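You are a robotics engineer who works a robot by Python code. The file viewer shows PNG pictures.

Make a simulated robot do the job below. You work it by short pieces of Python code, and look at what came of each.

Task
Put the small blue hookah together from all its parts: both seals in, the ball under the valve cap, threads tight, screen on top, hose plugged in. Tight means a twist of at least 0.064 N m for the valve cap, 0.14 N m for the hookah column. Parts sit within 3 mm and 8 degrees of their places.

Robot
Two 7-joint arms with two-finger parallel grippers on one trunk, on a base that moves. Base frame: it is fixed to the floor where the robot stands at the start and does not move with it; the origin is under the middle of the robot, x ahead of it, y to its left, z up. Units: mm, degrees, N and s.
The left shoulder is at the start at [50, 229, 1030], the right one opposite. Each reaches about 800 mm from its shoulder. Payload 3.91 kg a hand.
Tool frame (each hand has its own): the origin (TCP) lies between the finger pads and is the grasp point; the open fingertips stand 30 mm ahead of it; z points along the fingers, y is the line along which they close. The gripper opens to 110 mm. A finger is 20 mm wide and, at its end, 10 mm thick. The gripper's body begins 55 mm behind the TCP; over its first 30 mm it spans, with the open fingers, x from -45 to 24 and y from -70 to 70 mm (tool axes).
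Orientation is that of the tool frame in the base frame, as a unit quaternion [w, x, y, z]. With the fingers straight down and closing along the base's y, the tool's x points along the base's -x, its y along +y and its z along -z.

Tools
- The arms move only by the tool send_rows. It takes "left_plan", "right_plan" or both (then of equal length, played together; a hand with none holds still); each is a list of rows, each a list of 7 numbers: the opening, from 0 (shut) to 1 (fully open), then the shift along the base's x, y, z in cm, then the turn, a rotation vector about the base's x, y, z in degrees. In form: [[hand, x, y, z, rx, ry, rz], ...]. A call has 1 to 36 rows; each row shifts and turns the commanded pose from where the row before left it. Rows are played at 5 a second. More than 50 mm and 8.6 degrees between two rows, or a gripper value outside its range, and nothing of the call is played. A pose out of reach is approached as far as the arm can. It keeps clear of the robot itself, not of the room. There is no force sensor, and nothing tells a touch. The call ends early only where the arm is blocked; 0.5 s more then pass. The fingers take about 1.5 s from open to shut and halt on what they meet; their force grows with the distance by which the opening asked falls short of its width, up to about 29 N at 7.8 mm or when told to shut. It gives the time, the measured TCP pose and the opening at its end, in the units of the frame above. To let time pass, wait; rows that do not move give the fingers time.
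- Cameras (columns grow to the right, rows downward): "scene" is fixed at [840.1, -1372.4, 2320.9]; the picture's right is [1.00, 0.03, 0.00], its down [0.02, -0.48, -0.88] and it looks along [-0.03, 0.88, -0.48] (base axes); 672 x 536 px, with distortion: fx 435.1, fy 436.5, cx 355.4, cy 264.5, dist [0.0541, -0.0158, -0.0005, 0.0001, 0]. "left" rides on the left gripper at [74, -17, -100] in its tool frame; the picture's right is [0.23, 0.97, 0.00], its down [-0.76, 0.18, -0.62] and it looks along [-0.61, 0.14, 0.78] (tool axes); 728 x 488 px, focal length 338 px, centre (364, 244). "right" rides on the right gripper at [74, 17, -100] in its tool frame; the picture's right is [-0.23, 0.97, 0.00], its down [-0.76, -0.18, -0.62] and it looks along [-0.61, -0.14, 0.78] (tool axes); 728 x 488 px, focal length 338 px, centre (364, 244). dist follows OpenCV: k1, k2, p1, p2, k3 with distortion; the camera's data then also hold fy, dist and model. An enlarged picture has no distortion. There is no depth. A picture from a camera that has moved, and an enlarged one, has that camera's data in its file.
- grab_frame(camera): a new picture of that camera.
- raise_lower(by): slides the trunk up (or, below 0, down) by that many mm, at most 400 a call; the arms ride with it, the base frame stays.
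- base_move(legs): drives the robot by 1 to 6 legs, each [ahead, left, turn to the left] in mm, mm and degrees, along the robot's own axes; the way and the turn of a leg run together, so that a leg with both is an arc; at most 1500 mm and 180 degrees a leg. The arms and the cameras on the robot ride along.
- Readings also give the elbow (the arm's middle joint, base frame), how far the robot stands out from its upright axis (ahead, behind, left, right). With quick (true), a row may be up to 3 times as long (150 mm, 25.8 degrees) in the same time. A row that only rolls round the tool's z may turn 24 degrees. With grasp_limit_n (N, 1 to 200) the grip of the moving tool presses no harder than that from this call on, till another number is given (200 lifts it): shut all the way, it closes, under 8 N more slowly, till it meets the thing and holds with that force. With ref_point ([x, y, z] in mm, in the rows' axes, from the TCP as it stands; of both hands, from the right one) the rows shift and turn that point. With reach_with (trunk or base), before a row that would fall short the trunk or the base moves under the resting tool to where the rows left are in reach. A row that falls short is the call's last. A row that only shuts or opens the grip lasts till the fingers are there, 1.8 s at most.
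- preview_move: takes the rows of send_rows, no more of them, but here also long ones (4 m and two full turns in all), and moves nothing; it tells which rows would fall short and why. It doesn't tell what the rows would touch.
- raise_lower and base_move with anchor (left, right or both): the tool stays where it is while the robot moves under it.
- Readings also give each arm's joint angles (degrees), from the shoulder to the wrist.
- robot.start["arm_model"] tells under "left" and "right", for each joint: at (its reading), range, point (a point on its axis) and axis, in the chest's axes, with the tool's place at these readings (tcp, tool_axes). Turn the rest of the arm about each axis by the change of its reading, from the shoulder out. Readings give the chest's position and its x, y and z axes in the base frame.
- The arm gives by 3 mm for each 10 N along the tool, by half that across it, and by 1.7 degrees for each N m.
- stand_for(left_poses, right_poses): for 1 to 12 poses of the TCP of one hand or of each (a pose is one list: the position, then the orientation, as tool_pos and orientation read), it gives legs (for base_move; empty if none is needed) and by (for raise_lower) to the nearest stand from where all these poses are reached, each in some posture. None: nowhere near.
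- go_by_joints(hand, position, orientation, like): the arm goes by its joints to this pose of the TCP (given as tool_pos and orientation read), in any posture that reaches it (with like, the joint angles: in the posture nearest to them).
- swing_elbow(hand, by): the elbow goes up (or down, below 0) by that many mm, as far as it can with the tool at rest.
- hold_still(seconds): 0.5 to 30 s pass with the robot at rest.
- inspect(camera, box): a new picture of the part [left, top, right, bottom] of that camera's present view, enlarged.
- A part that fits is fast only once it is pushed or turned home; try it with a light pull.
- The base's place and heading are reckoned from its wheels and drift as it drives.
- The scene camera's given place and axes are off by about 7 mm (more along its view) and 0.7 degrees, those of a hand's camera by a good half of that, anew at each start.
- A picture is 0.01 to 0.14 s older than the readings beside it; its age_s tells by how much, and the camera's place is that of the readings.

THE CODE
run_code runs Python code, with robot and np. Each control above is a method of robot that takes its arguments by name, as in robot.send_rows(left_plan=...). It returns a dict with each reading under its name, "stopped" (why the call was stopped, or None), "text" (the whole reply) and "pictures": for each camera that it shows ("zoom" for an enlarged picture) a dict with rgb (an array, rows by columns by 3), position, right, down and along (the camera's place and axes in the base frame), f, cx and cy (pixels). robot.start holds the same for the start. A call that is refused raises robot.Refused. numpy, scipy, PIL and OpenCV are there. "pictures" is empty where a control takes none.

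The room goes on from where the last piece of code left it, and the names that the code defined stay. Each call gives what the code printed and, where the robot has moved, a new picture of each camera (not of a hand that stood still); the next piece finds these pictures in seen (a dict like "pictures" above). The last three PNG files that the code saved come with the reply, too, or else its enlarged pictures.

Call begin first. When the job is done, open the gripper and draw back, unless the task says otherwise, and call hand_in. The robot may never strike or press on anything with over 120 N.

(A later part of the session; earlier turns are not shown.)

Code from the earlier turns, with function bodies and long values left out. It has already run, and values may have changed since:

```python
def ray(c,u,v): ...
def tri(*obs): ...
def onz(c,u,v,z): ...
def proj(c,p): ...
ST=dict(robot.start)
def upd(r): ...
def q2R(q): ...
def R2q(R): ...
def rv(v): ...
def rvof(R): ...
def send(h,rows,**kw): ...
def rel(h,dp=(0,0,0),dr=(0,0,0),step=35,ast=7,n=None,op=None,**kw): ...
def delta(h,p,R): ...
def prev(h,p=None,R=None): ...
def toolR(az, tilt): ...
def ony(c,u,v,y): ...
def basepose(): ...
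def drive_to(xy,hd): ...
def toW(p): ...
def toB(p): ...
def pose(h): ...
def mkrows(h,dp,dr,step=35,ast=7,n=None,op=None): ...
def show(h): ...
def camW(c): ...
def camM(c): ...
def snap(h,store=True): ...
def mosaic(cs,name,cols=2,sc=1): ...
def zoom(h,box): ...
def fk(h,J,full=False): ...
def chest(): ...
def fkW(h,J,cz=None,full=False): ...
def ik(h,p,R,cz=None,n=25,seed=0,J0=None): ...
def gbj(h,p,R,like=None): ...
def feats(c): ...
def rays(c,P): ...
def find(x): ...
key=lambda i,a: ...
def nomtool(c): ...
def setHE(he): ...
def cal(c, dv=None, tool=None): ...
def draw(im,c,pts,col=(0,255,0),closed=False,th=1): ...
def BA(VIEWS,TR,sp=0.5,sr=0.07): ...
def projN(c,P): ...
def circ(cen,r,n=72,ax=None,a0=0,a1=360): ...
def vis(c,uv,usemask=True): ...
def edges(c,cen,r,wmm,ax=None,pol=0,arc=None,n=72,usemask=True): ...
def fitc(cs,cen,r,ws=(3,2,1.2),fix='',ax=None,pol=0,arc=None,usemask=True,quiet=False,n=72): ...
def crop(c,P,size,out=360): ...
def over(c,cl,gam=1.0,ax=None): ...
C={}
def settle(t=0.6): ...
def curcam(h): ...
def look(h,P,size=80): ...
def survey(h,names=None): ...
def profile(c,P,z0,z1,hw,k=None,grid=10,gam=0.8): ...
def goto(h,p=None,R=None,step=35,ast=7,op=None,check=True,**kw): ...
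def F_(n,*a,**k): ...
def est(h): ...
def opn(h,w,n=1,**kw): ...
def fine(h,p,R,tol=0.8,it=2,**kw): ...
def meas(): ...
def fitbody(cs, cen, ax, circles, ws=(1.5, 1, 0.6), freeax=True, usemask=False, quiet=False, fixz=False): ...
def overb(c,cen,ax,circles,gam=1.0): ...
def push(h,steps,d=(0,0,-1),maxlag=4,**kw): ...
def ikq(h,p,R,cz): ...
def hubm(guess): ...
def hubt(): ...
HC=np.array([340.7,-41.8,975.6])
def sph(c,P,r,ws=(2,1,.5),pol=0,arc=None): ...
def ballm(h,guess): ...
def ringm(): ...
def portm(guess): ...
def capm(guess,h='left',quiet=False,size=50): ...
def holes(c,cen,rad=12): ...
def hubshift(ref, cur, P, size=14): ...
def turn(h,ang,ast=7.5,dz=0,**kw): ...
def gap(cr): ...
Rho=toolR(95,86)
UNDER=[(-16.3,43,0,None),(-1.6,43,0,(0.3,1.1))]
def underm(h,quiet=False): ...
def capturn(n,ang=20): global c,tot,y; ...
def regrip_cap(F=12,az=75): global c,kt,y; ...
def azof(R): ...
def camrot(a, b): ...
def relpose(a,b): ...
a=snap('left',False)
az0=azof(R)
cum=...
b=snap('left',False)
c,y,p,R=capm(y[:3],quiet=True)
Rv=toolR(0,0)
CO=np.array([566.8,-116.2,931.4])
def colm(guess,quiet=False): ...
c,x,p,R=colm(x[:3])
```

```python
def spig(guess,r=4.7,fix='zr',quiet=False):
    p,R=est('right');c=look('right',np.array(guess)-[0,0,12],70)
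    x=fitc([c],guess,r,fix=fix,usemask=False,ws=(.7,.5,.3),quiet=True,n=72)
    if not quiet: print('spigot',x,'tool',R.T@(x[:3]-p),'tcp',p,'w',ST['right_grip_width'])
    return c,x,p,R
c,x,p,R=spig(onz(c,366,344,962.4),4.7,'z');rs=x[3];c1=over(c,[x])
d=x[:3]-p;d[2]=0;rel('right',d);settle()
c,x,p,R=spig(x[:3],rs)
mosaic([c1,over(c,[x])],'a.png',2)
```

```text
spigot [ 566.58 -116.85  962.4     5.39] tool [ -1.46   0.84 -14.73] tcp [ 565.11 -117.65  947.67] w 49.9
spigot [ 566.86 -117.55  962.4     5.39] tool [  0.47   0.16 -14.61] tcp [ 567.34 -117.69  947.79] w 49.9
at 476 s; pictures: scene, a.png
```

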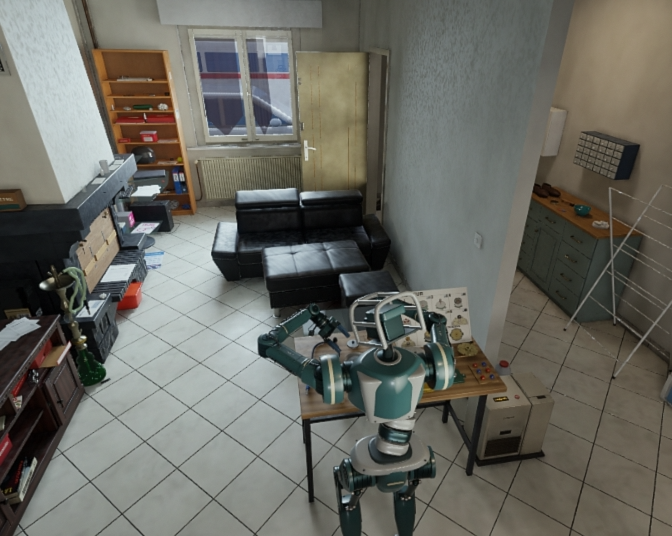

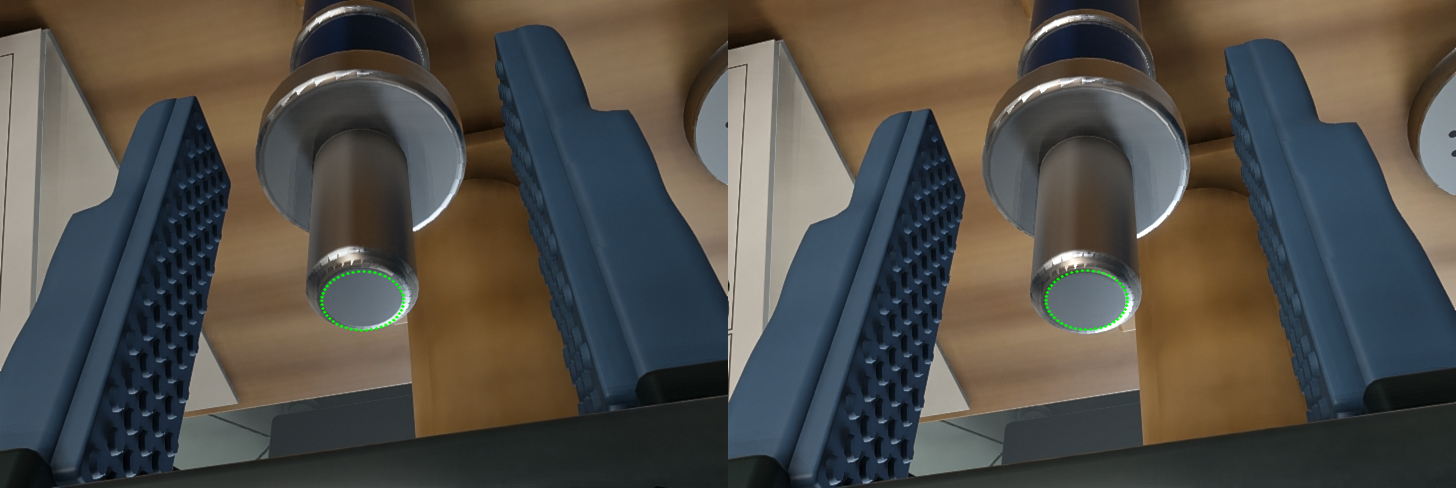

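```python
opn('right',0,grasp_limit_n=200);settle(1.2);c,x,p,R=spig(x[:3],rs);st=R.T@(x[:3]-p)
for dz in(3,5,10,20):
    rel('right',(0,0,dz),step=3);settle();p,R=est('right');c,x,p,R=spig(p+R@st,rs)
cl=look('left',p-[0,0,75],200)
mosaic([over(c,[x]),profile(cl,p,800,990,30,k=3.5)],'a.png',2)
```

```text
spigot [ 567.   -117.73  962.4     5.39] tool [  0.28  -0.03 -14.61] tcp [ 567.29 -117.69  947.79] w 32.9
spigot [ 566.83 -116.51  965.11    5.39] tool [  0.28  -0.04 -14.61] tcp [ 567.12 -116.44  950.5 ] w 32.9
spigot [ 566.99 -116.73  969.77    5.39] tool [  0.29  -0.04 -14.61] tcp [ 567.29 -116.66  955.16] w 32.9
spigot [ 566.19 -117.14  980.05    5.39] tool [  0.26  -0.04 -14.61] tcp [ 566.45 -117.09  965.44] w 32.9
spigot [ 565.86 -117.21 1000.36    5.39] tool [  0.26  -0.04 -14.61] tcp [ 566.13 -117.15  985.74] w 32.9
at 484 s; pictures: scene, right, a.png
```

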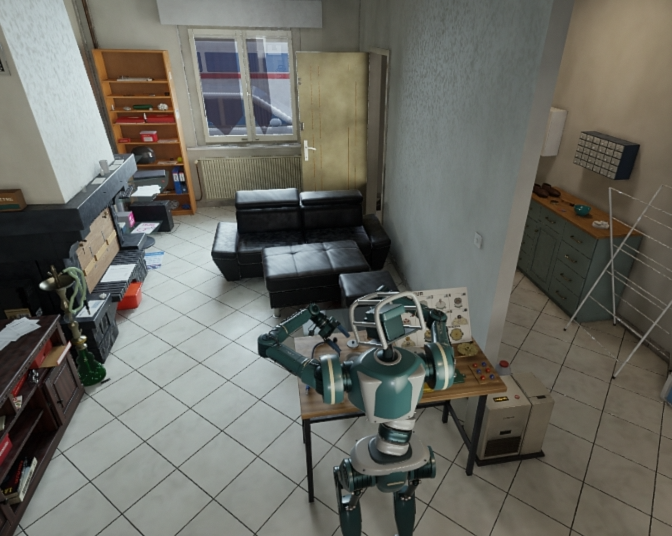

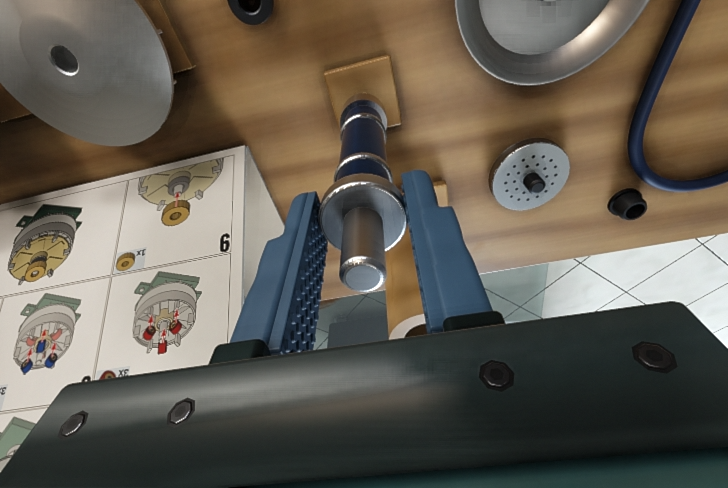

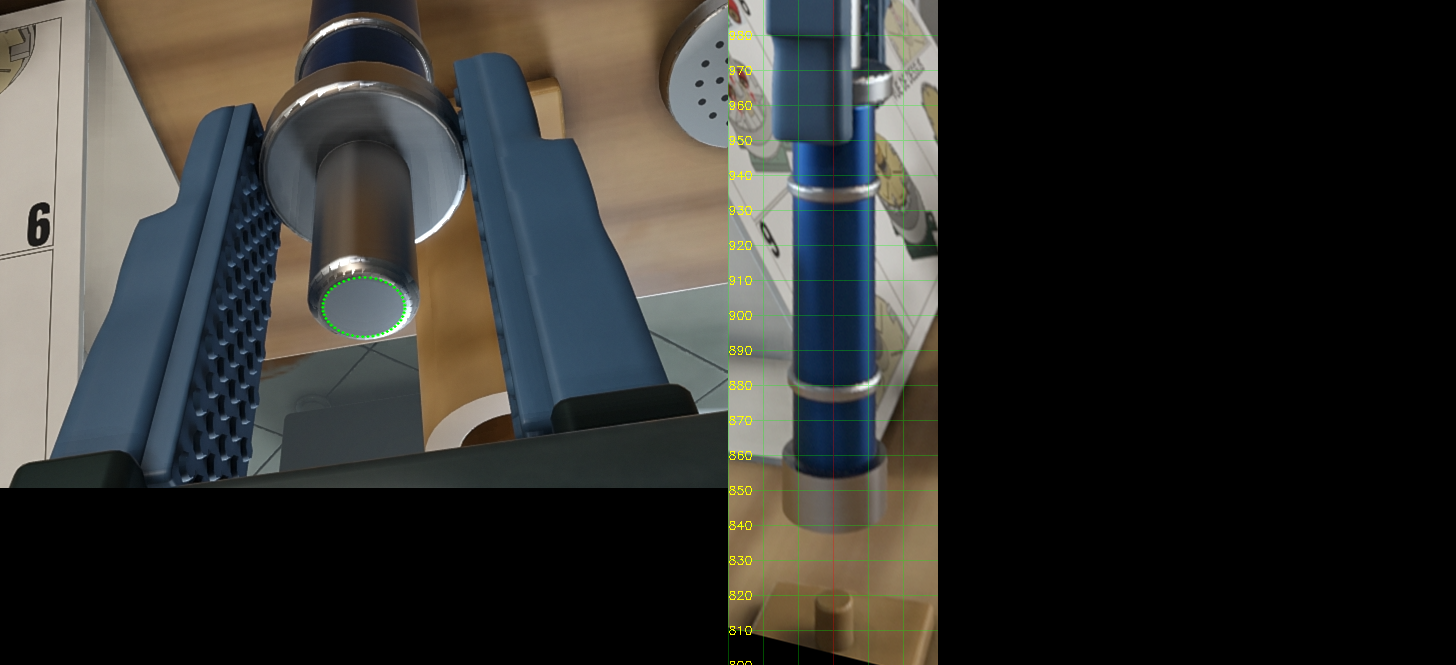

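```python
r=upd(robot.raise_lower(by=90));show('right')
goto('left',[430,115,1030],toolR(-120,48));settle();show('left')
goto('right',[460,-100,1160],Rv,step=20)
goto('right',[HC[0],HC[1],1165],Rv,step=20);settle();show('right')
print(robot.hold_still(seconds=0.5)['text'])
```

```text
right [ 567.3  -116.65 1074.8 ] z [0.0, 0.0, -1.0] y [0.008, 1.0, 0.0] w 32.9 J [88.4, 20.4, -82.0, 66.9, 85.7, -96.2, 46.8] elb [ 347. -322. 1234.] chest z 1239.4
left [ 429.43  116.21 1031.2 ] z [-0.368, -0.646, -0.669] y [0.866, -0.499, 0.006] w 110.0 J [84.5, 45.4, -96.1, 90.4, 134.9, -71.6, -87.4] elb [ 277.  435. 1211.] chest z 1235.6
right [ 341.68  -42.15 1167.6 ] z [-0.004, 0.002, -1.0] y [-0.006, 1.0, 0.002] w 32.9 J [101.6, 24.1, -80.0, 114.0, 106.0, -98.8, 91.8] elb [ 333. -339. 1303.] chest z 1241.5
t: 492.4
left_tool_pos: [722.9, 273.1, 1031.0]
left_orientation: [0.403, 0.14, 0.903, -0.059]
left_grip_width: 110.0
left_joint angles: [83.9, 45.2, -96.4, 90.1, 134.7, -71.2, -88.0]
left_elbow: [445.9, 54.9, 1215.9]
right_tool_pos: [895.1, 221.7, 1167.7]
right_orientation: [0.002, 0.782, -0.624, 0.001]
right_grip_width: 32.9
right_joint angles: [101.7, 24.1, -80.0, 114.0, 106.0, -98.8, 91.8]
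right_elbow: [1187.3, 277.5, 1302.7]
trunk travel left (down, up): [-460.0, 43.0]
robot x, y, heading: [927.9, -120.8, 102.5]
stands out: [556.0, 295.0, 501.0, 396.0]
chest position: [930.9, -121.8, 1241.5]
chest axes: [[-0.2185, 0.9758, -0.0001], [-0.9758, -0.2185, 0.0], [0.0, 0.0001, 1.0]]
at 492 s; pictures: scene, right
```

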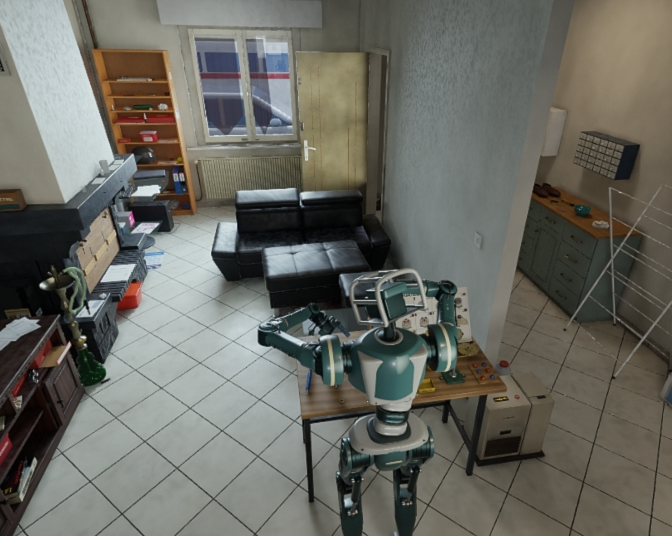

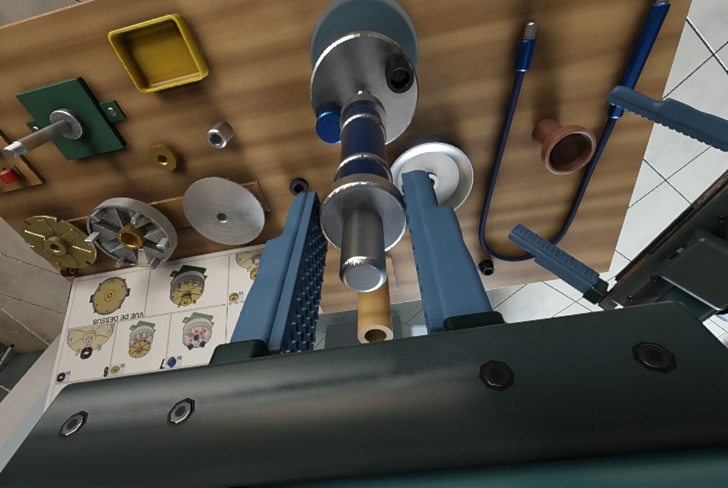

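```python
p,R=est('right');rel('right',np.r_[HC[:2],1143]-p,rvof(Rv@R.T),step=8);settle()
ims=[];HP=np.array([340.7,-41.6,975.5])
for az in(0,60,150,240):
    if az: turn('right',az-azp,ast=8);settle()
    azp=az;p,R=est('right');print(az,p,R[:,2].round(4).tolist(),ST['right_joint angles'][6])
    cl=look('left',HP+[0,0,25],70);ims.append(profile(cl,HP,970,1025,24,k=10,grid=5))
mosaic(ims,'a.png',4)
```

```text
0 [ 339.46  -41.73 1141.38] [-0.0011, 0.0022, -1.0] 92.9
60 [ 340.86  -43.05 1141.55] [0.0017, -0.0015, -1.0] 33.9
150 [ 341.19  -42.34 1141.45] [-0.0027, -0.0006, -1.0] -56.4
240 [ 340.39  -41.59 1141.59] [-0.0019, -0.0019, -1.0] -145.8
at 504 s; pictures: scene, right, a.png
```

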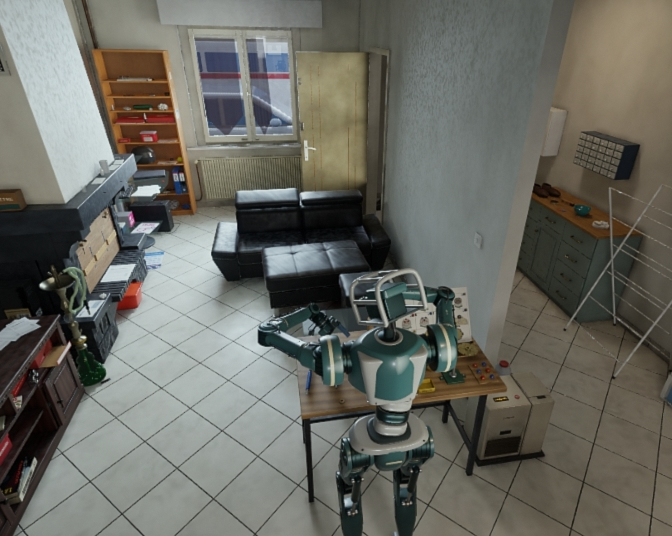

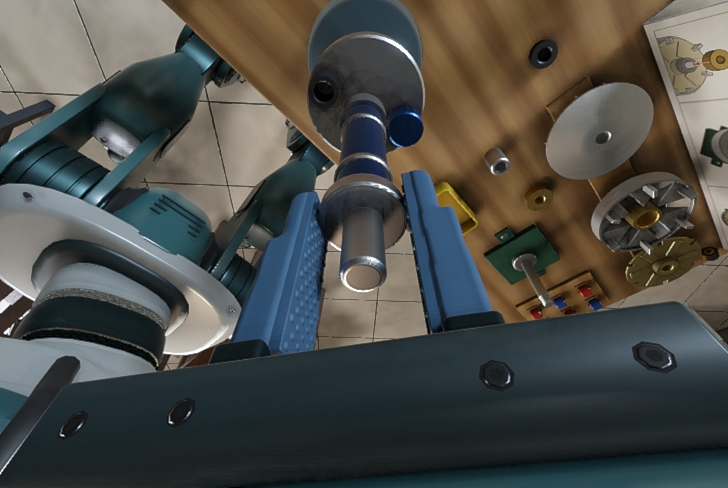

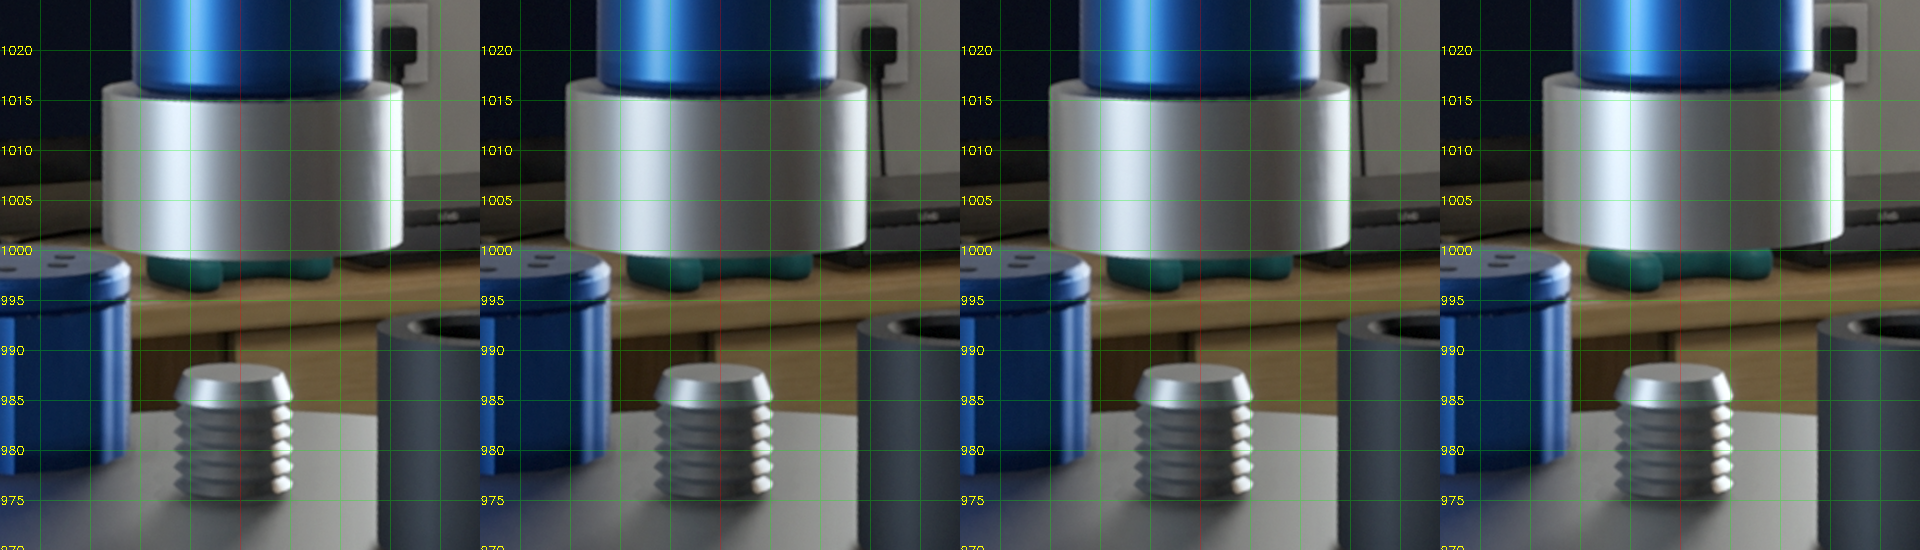

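```python
def footm():
    p,R=est('right');ft=p+R@np.array([0,0,124.6]);c=look('right',HP+[0,0,15],115)
    xh=fitc([c],HP+[0,0,-1.3],43,fix='zr',usemask=False,ws=(1.5,.8,.4),arc=(-0.3,1.1),n=144)
    xf=fitc([c],ft,15,fix='zr',usemask=False,ws=(1.5,.8,.4),arc=(0.2,1.1),n=144)
    print('foot-hub',xf[:3]-xh[:3],'pred foot',ft);return c,xh,xf
c,xh,xf=footm()
d=HP[:2]-cl['position'][:2];d/=np.linalg.norm(d);e=np.array([d[1],-d[0]]);print(d,e,(xf-xh)[:2]@e)
mosaic([over(c,[xh,xf]),look('right',xf[:3],50)],'a.png',2)
```

```text
fit [340.42 -42.18 974.2   43.  ] n 44 views 1 med 0.16
fit [ 340.19  -41.15 1016.99   15.  ] n 58 views 1 med 0.04
foot-hub [-0.23  1.04 42.79] pred foot [ 340.16  -41.84 1016.99]
[-0.45 -0.89] [-0.89  0.45] 0.670598877060323
at 504 s; pictures: a.png
```

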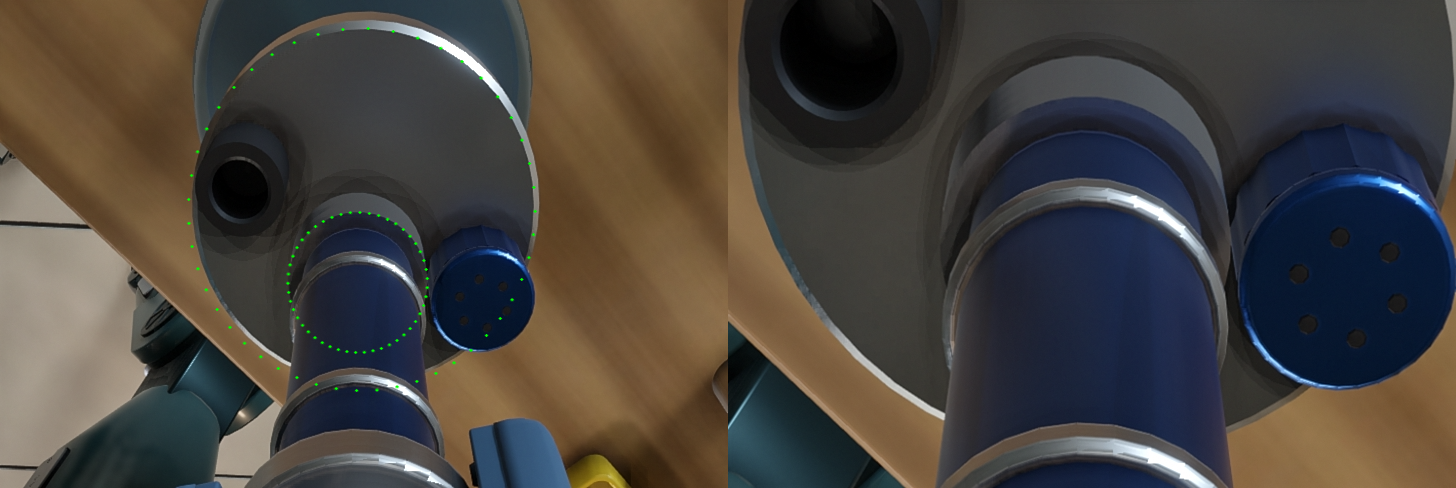

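```python
def hubcentre(h='right'):
    cc,y,p,R=capm([353.2,-70.5,995.4],h,quiet=True);hs=holes(cc,np.r_[y[:2],995.4]);K=np.array([onz(cc,u,v,995.4) for u,v in hs]).mean(0)
    cb=look(h,[328,-13.5,995.4],50);xb=fitc([cb],[328.2,-13.2,995.4],10,fix='zr',usemask=False,ws=(2.5,1.5,.8,.4),quiet=True)
    print('cap',K,len(hs),'port',xb[:3],'dist',np.linalg.norm(K-xb[:3]));return (K+xb[:3])/2,over(cb,[xb],0.6)
M,im=hubcentre();print(M,xf[:2]-M[:2],(xf[:2]-M[:2])@e,(xf[:2]-M[:2])@d)
mosaic([im,over(c,[np.r_[M[:2],974,43]])],'a.png',2)
```

```text
cap [354.04 -70.24 995.4 ] 6 port [330.27 -13.06 995.4 ] dist 61.923051019017336
[342.16 -41.65 995.4 ] [-1.97  0.5 ] 1.9850653065166761 0.432301836446864
at 504 s; pictures: a.png
```

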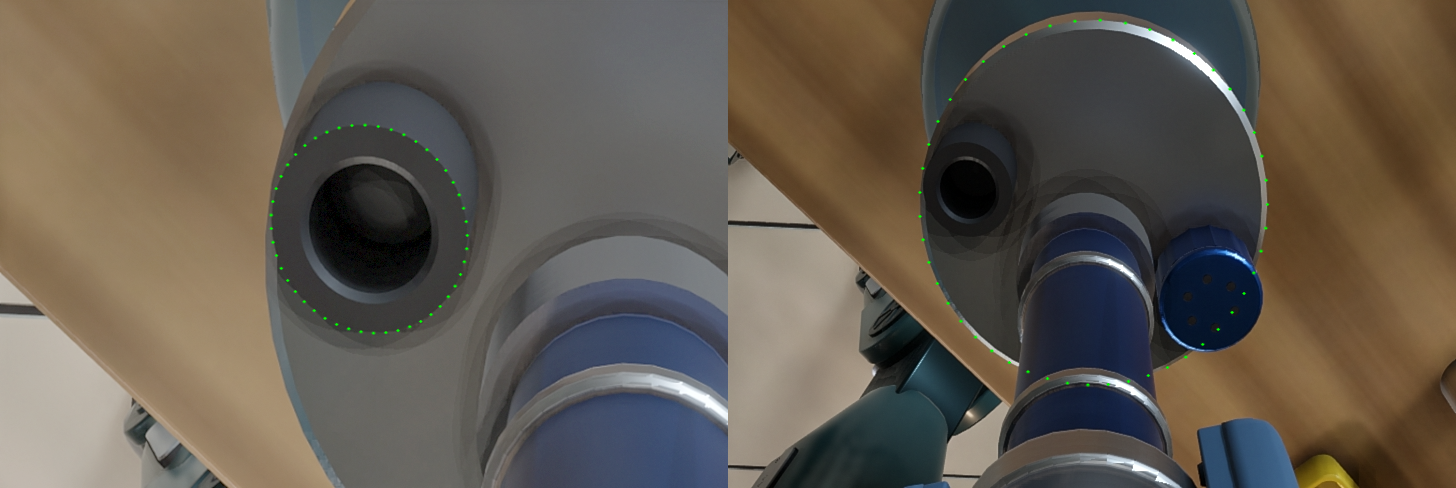

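```python
rel('right',(2,-0.5,-10.5),step=3);settle()
def footm():
    p,R=est('right');ft=p+R@np.array([0,0,124.6]);c=look('right',ft,60)
    xf=fitc([c],ft,15,fix='zr',usemask=False,ws=(1.5,.8,.4),arc=(0.2,1.1),n=144,quiet=True)
    M,im=hubcentre();print('foot-hub',xf[:2]-M[:2],'along e',(xf[:2]-M[:2])@e,'tcp',p);return c,xf,M
c,xf,M=footm();cl=look('left',HP+[0,0,20],70)
mosaic([over(c,[xf]),profile(cl,HP,970,1020,24,k=10,grid=5)],'a.png',2)
```

```text
cap [353.87 -70.35 995.4 ] 6 port [329.96 -12.89 995.4 ] dist 62.24655444916914
foot-hub [0.62 0.51] along e -0.3212202315342675 tcp [ 342.72  -41.66 1131.92]
at 505 s; pictures: scene, right, a.png
```

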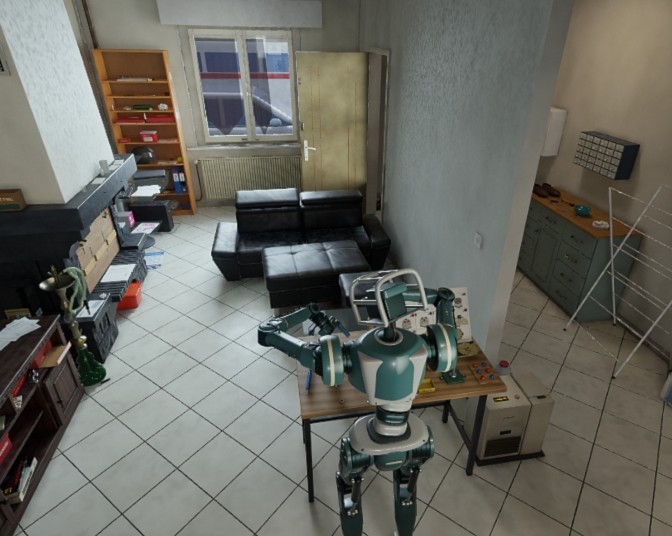

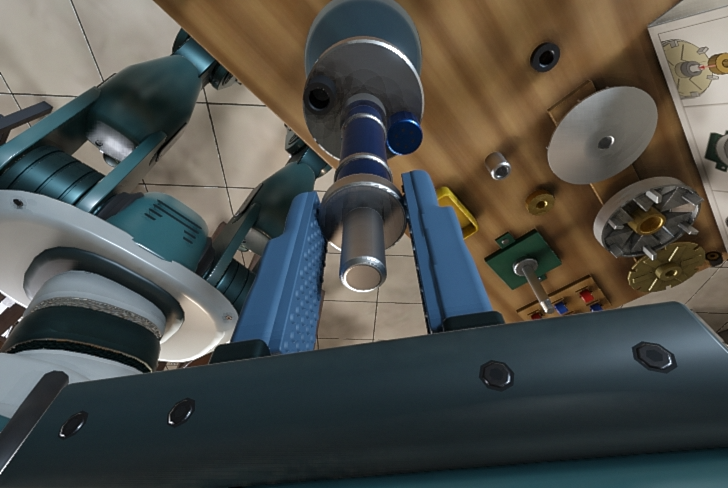

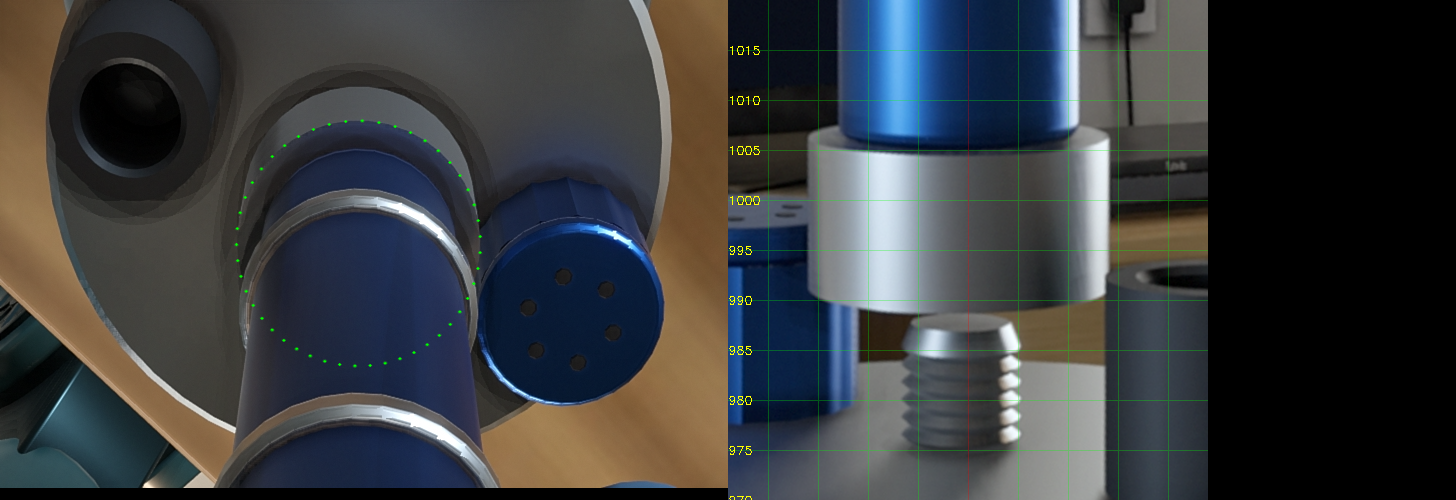

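```python
rel('right',(-0.5,-0.4,-2),step=3);settle()
push('right',[2]*8,maxlag=1.6)
cl=look('left',HP+[0,0,20],70);p,R=est('right');c,x,p,R=spig(p+R@st,rs)
mosaic([profile(cl,HP,970,1020,24,k=10,grid=5),c],'a.png',2)
```

```text
cmd 2.0 lag -0.5 [ 341.79  -43.05 1127.57] [-0.01  0.05  0.07] 32.9
cmd 4.0 lag 0.1 [ 342.43  -43.58 1126.17] [0.04 0.01 0.01] 32.9
cmd 6.0 lag -1.0 [ 341.51  -42.52 1123.09] [-0.02 -0.03  0.06] 32.9
cmd 8.0 lag -1.1 [ 342.59  -43.02 1120.96] [0.07 0.12 0.05] 33.2
cmd 10.0 lag 0.7 [ 342.35  -42.9  1120.84] [ 0.03  0.03 -0.01] 33.2
cmd 12.0 lag 2.7 [ 342.49  -42.7  1120.84] [-0.05  0.06 -0.01] 33.2
spigot [ 342.64  -42.51 1135.45    5.39] tool [  0.19   0.02 -14.61] tcp [ 342.49  -42.7  1120.84] w 33.2
at 509 s; pictures: scene, right, a.png
```

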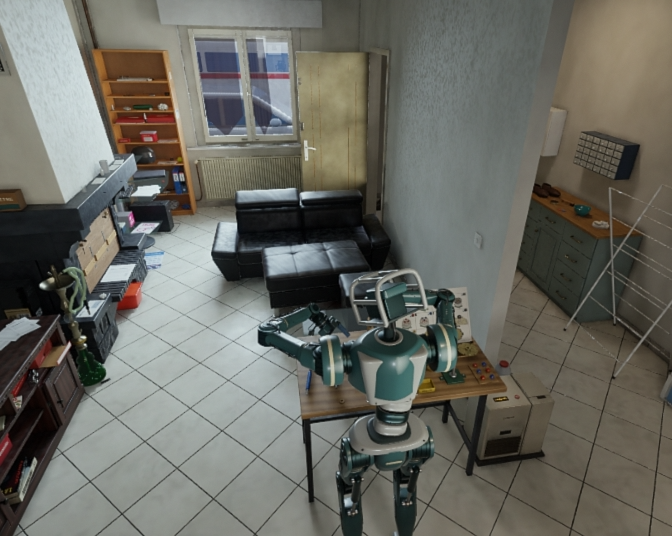

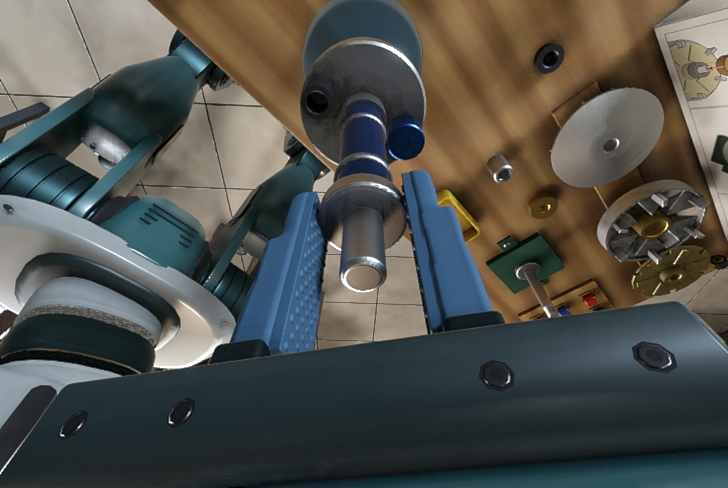

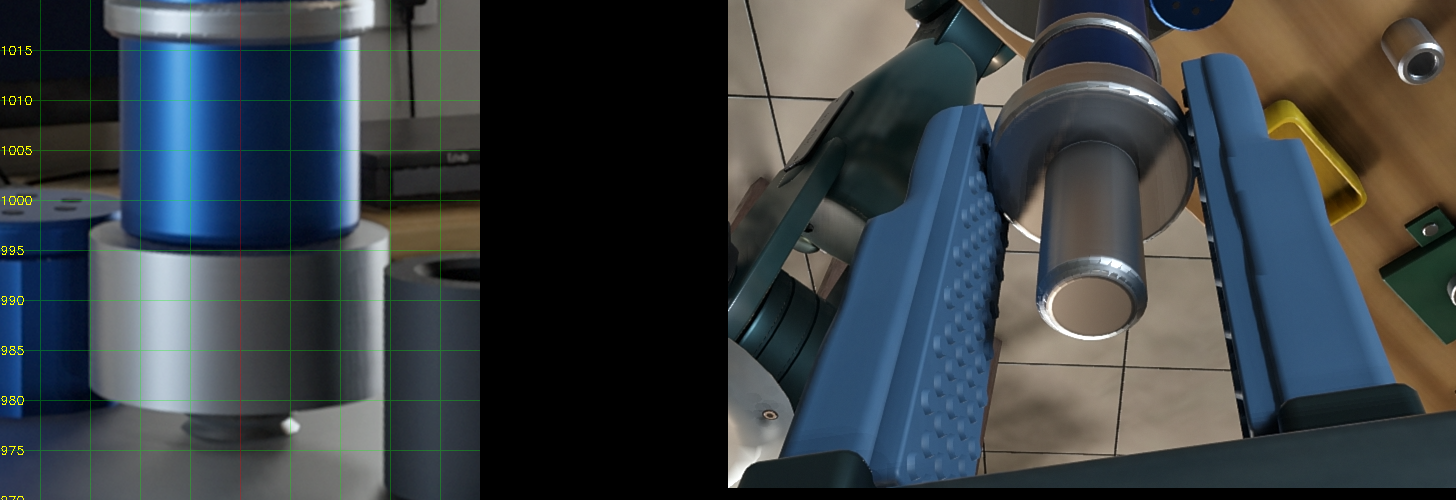

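```python
rel('right',(0,0,1.2));ctot=0;ims=[]
for k in range(6):
    turn('right',-51,ast=6,dz=-0.15);settle();ctot+=51;p,R=est('right');print(ctot,p,'az %.1f'%azof(R),ST['right_joint angles'][6],ST['right_grip_width'])
    if k in(1,3,5): cl=look('left',HP+[0,0,15],100);ims.append(profile(cl,HP,965,1005,46,k=10,grid=5))
mosaic(ims,'a.png',1)
```

```text
51 [ 342.53  -42.84 1121.28] az -171.2 -95.8 33.1
102 [ 342.1   -42.13 1120.24] az 137.8 -45.3 33.1
153 [ 341.15  -43.63 1120.06] az 86.8 5.2 33.1
204 [ 341.43  -42.42 1120.83] az 35.9 55.5 33.0
255 [ 341.32  -42.47 1120.42] az -15.4 105.7 33.0
306 [ 342.    -42.67 1120.01] az -66.4 155.4 33.0
at 526 s; pictures: scene, right, a.png
```

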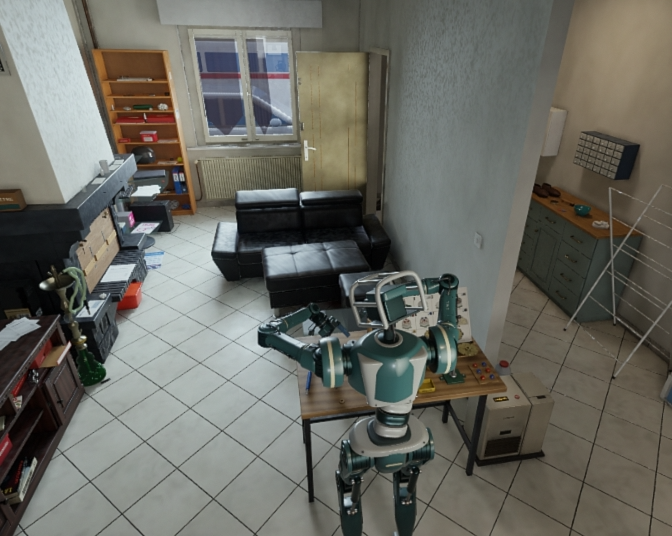

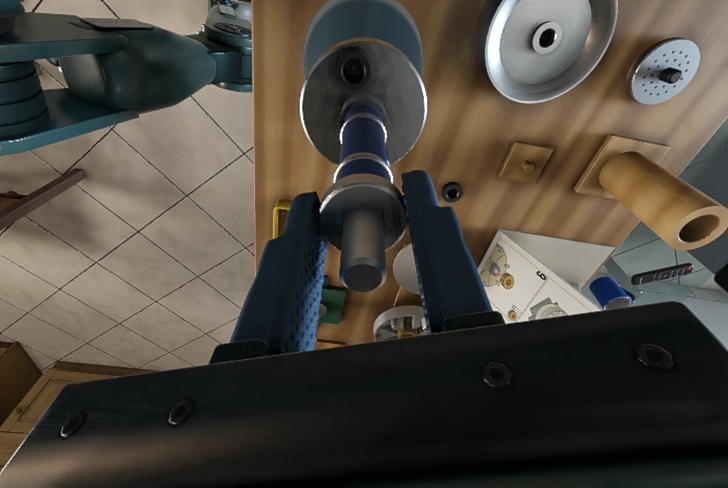

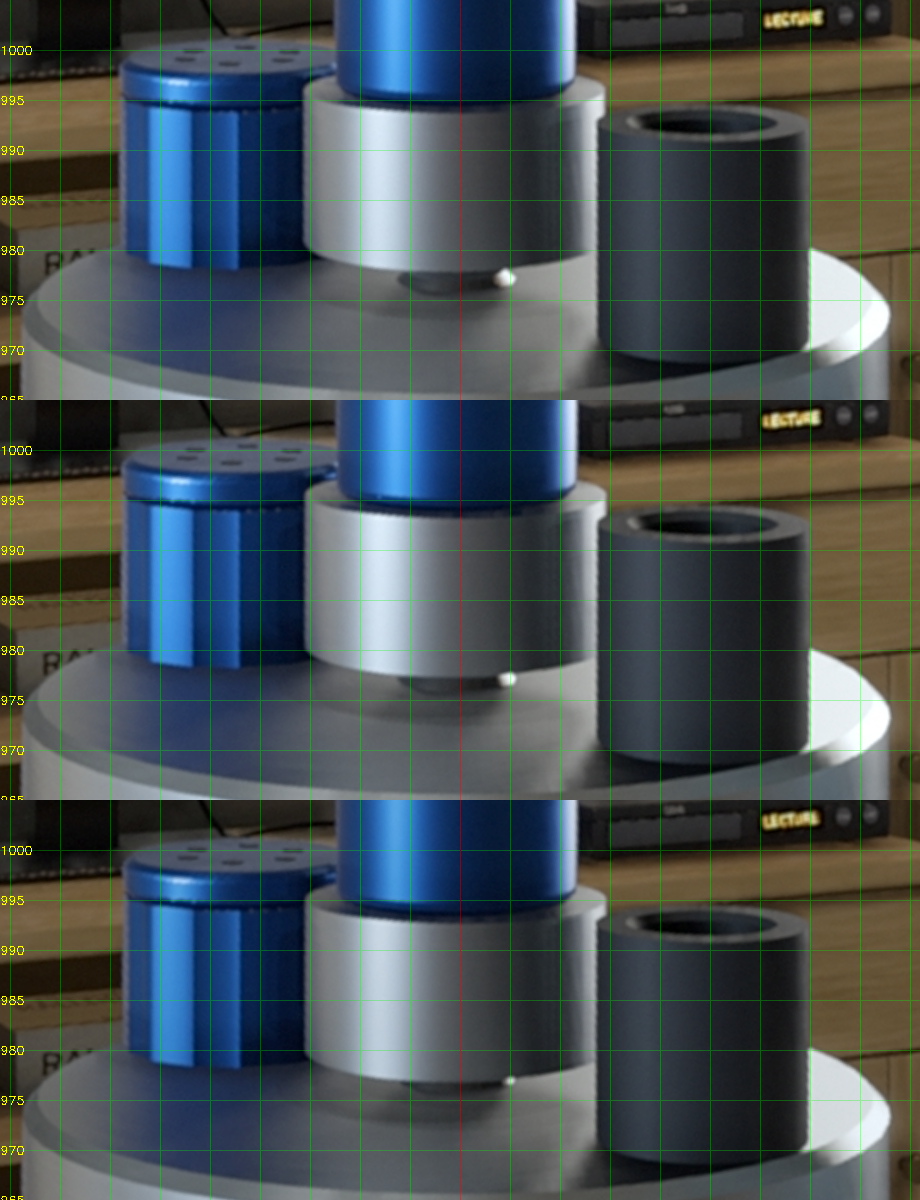

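```python
def regrip_col(F=20,back=306):
    global c,x
    p,R=est('right');top=p+R@st
    opn('right',47);settle(0.8)
    turn('right',back,ast=8);settle();p,R=est('right');Rt=toolR(azof(R),0)
    c,x,p,R=spig(top,rs,quiet=True)
    for k in range(2):
        d=x[:3]-p;d[2]=0;dr=rvof(Rt@R.T)
        if np.linalg.norm(d)<0.45 and np.linalg.norm(dr)<0.3: break
        rel('right',d,dr if np.linalg.norm(dr)>0.3 else (0,0,0));settle();c,x,p,R=spig(x[:3],rs,quiet=True)
    print('before close',R.T@(x[:3]-p),R[:,2].round(4).tolist())
    opn('right',0,grasp_limit_n=F);settle(1.2);c,x,p,R=spig(x[:3],rs)
ims=[]
for s in range(2):
    regrip_col();rel('right',(0,0,-0.4))
    for k in range(3):
        turn('right',-102,ast=6,dz=-0.42);settle();ctot+=102;p,R=est('right');print(ctot,p,'az %.1f'%azof(R),ST['right_joint angles'][6],ST['right_grip_width'])
    cl=look('left',HP+[0,0,15],100);ims.append(profile(cl,HP,965,1005,46,k=10,grid=5))
mosaic(ims,'a.png',1)
```

```text
before close [  0.22  -0.53 -17.27] [-0.0019, -0.0021, -1.0]
spigot [ 343.43  -42.79 1134.62    5.39] tool [  0.15   0.35 -17.23] tcp [ 343.02  -42.78 1117.4 ] w 32.8
408 [ 342.01  -41.85 1117.08] az 137.9 -45.1 32.8
510 [ 341.22  -42.3  1118.15] az 35.9 55.5 32.8
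612 [ 341.21  -41.5  1117.39] az -66.2 155.2 32.8
before close [ -1.02  -0.3  -14.75] [-0.0047, -0.0014, -1.0]
spigot [ 341.04  -40.11 1132.      5.39] tool [  0.95  -0.65 -13.49] tcp [ 341.07  -41.27 1118.52] w 33.1
714 [ 341.08  -41.62 1117.83] az 137.8 -44.3 33.1
816 [ 339.98  -41.04 1116.86] az 35.9 57.2 33.1
918 [ 341.61  -40.26 1116.99] az -65.8 157.4 33.1
at 585 s; pictures: scene, a.png
```

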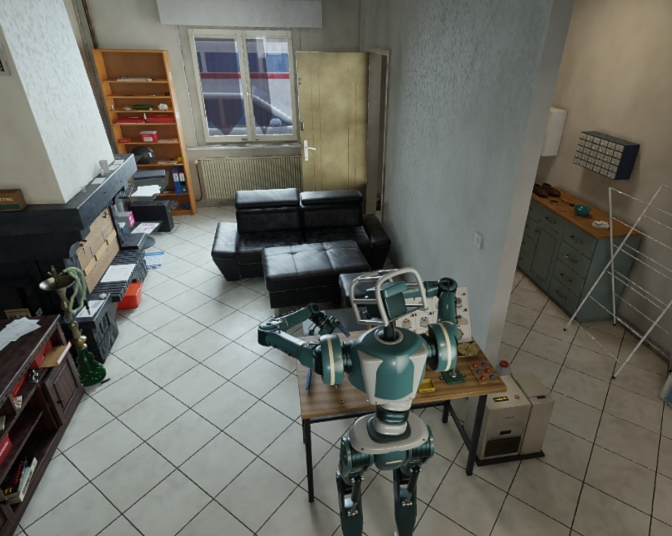

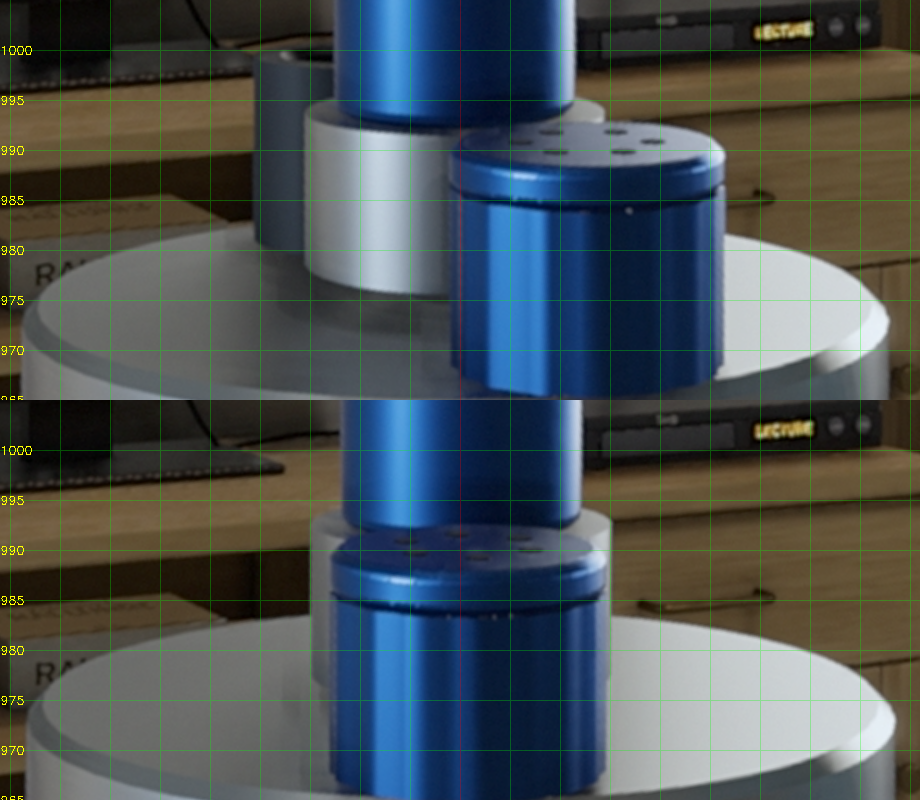

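```python
opn('right',50);settle(1.0);p,R=est('right');print(p)
c=look('right',HP+[0,0,15],125);cl=look('left',HP+[0,0,-30],260)
c2,x,p,R=spig([341.3,-41,1132.6],rs)
mosaic([c,over(c2,[x]),profile(cl,HP,830,1090,70,k=1.87)],'a.png',2)
```

```text
[ 340.13  -40.38 1118.02]
spigot [ 341.13  -41.76 1132.6     5.39] tool [ -1.66   0.28 -14.58] tcp [ 340.13  -40.38 1118.02] w 49.8
at 587 s; pictures: scene, right, a.png
```

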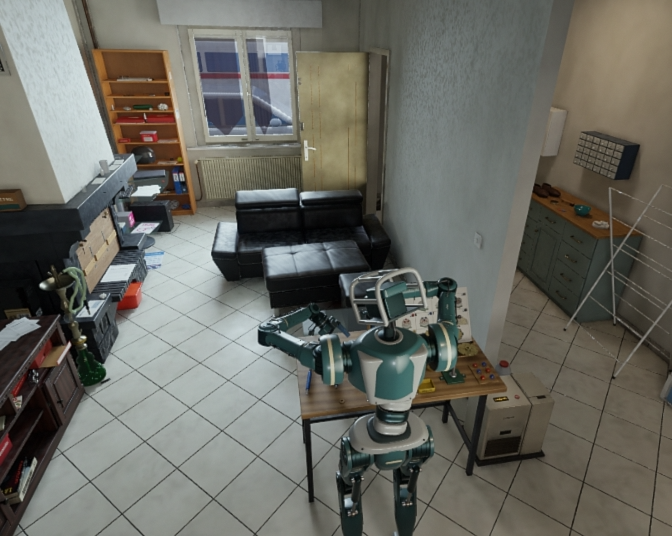

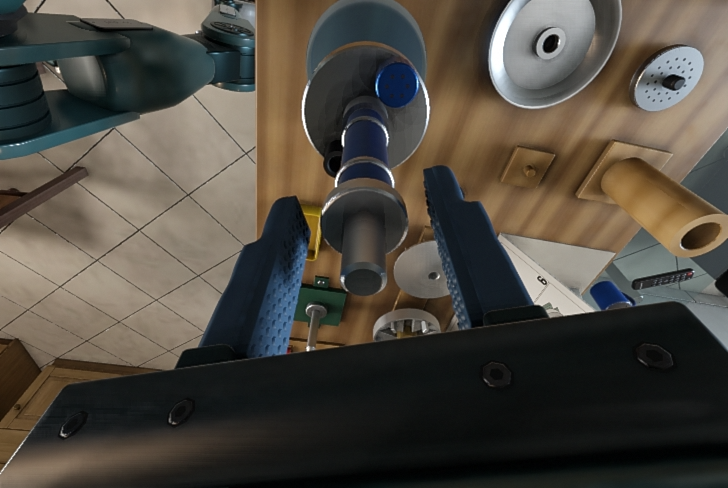

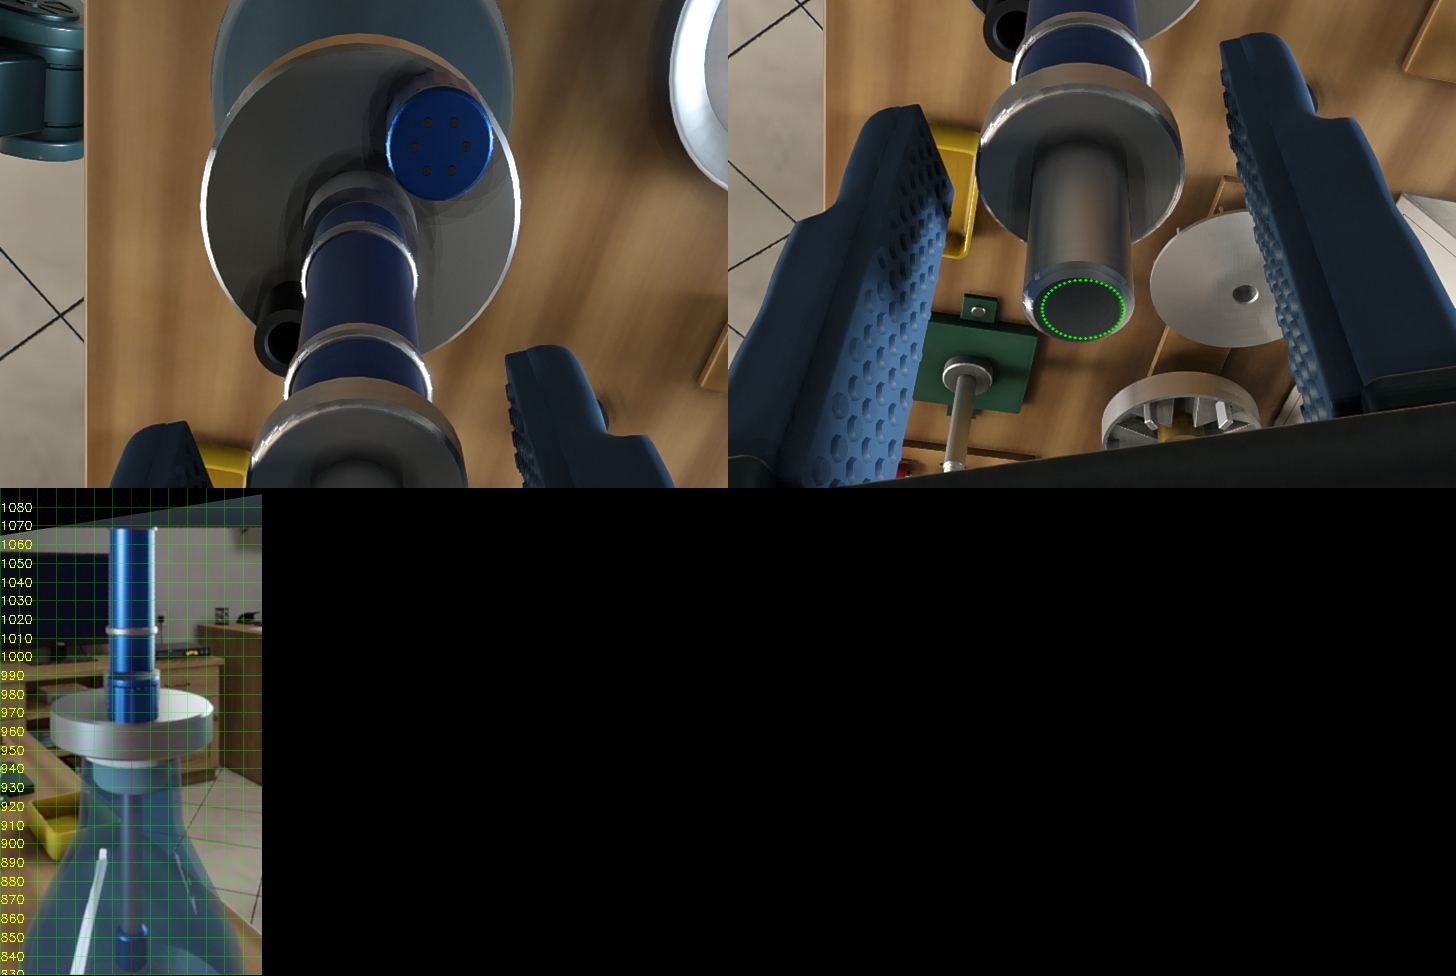

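```python
Rho=toolR(-100,86);HD=np.array([341.,-41.6,966.3]);Pho=HD-20*Rho[:,2]
goto('left',Pho-110*Rho[:,2]+[0,0,5],Rho,step=15,op=1.0);settle();show('left')
p,R=est('left');rel('left',Pho-35*Rho[:,2]-p,rvof(Rho@R.T),step=15);settle()
c,cen,ax,p,R,d=underm('left')
rel('left',d-20*R[:,2],step=8,op=99/110);settle()
c,cen,ax,p,R,d=underm('left');show('left')
mosaic([overb(c,cen,ax,UNDER),look('right',HC,150)],'a.png',2)
```

```text
left [364.53  87.27 981.8 ] z [-0.172, -0.983, -0.066] y [0.985, -0.172, 0.002] w 110.0 J [39.4, 52.3, -69.4, 97.6, 154.0, -56.0, -107.3] elb [ 181.  457. 1091.] chest z 1243.1
hub [340.38 -40.36 974.55] in tool [-0.77 -0.58 55.18] tcp [350.57  13.79 968.55] w 110.0
hub [340.08 -40.88 975.04] in tool [ 1.52 -0.39 18.83] tcp [343.73 -22.56 968.84] w 99.3
left [344.42 -23.3  969.4 ] z [-0.174, -0.982, -0.069] y [0.985, -0.175, 0.001] w 99.3 J [32.5, 36.6, -64.6, 99.4, 135.5, -45.2, -95.0] elb [ 195.  398. 1029.] chest z 1244.2
at 594 s; pictures: scene, left, a.png
```

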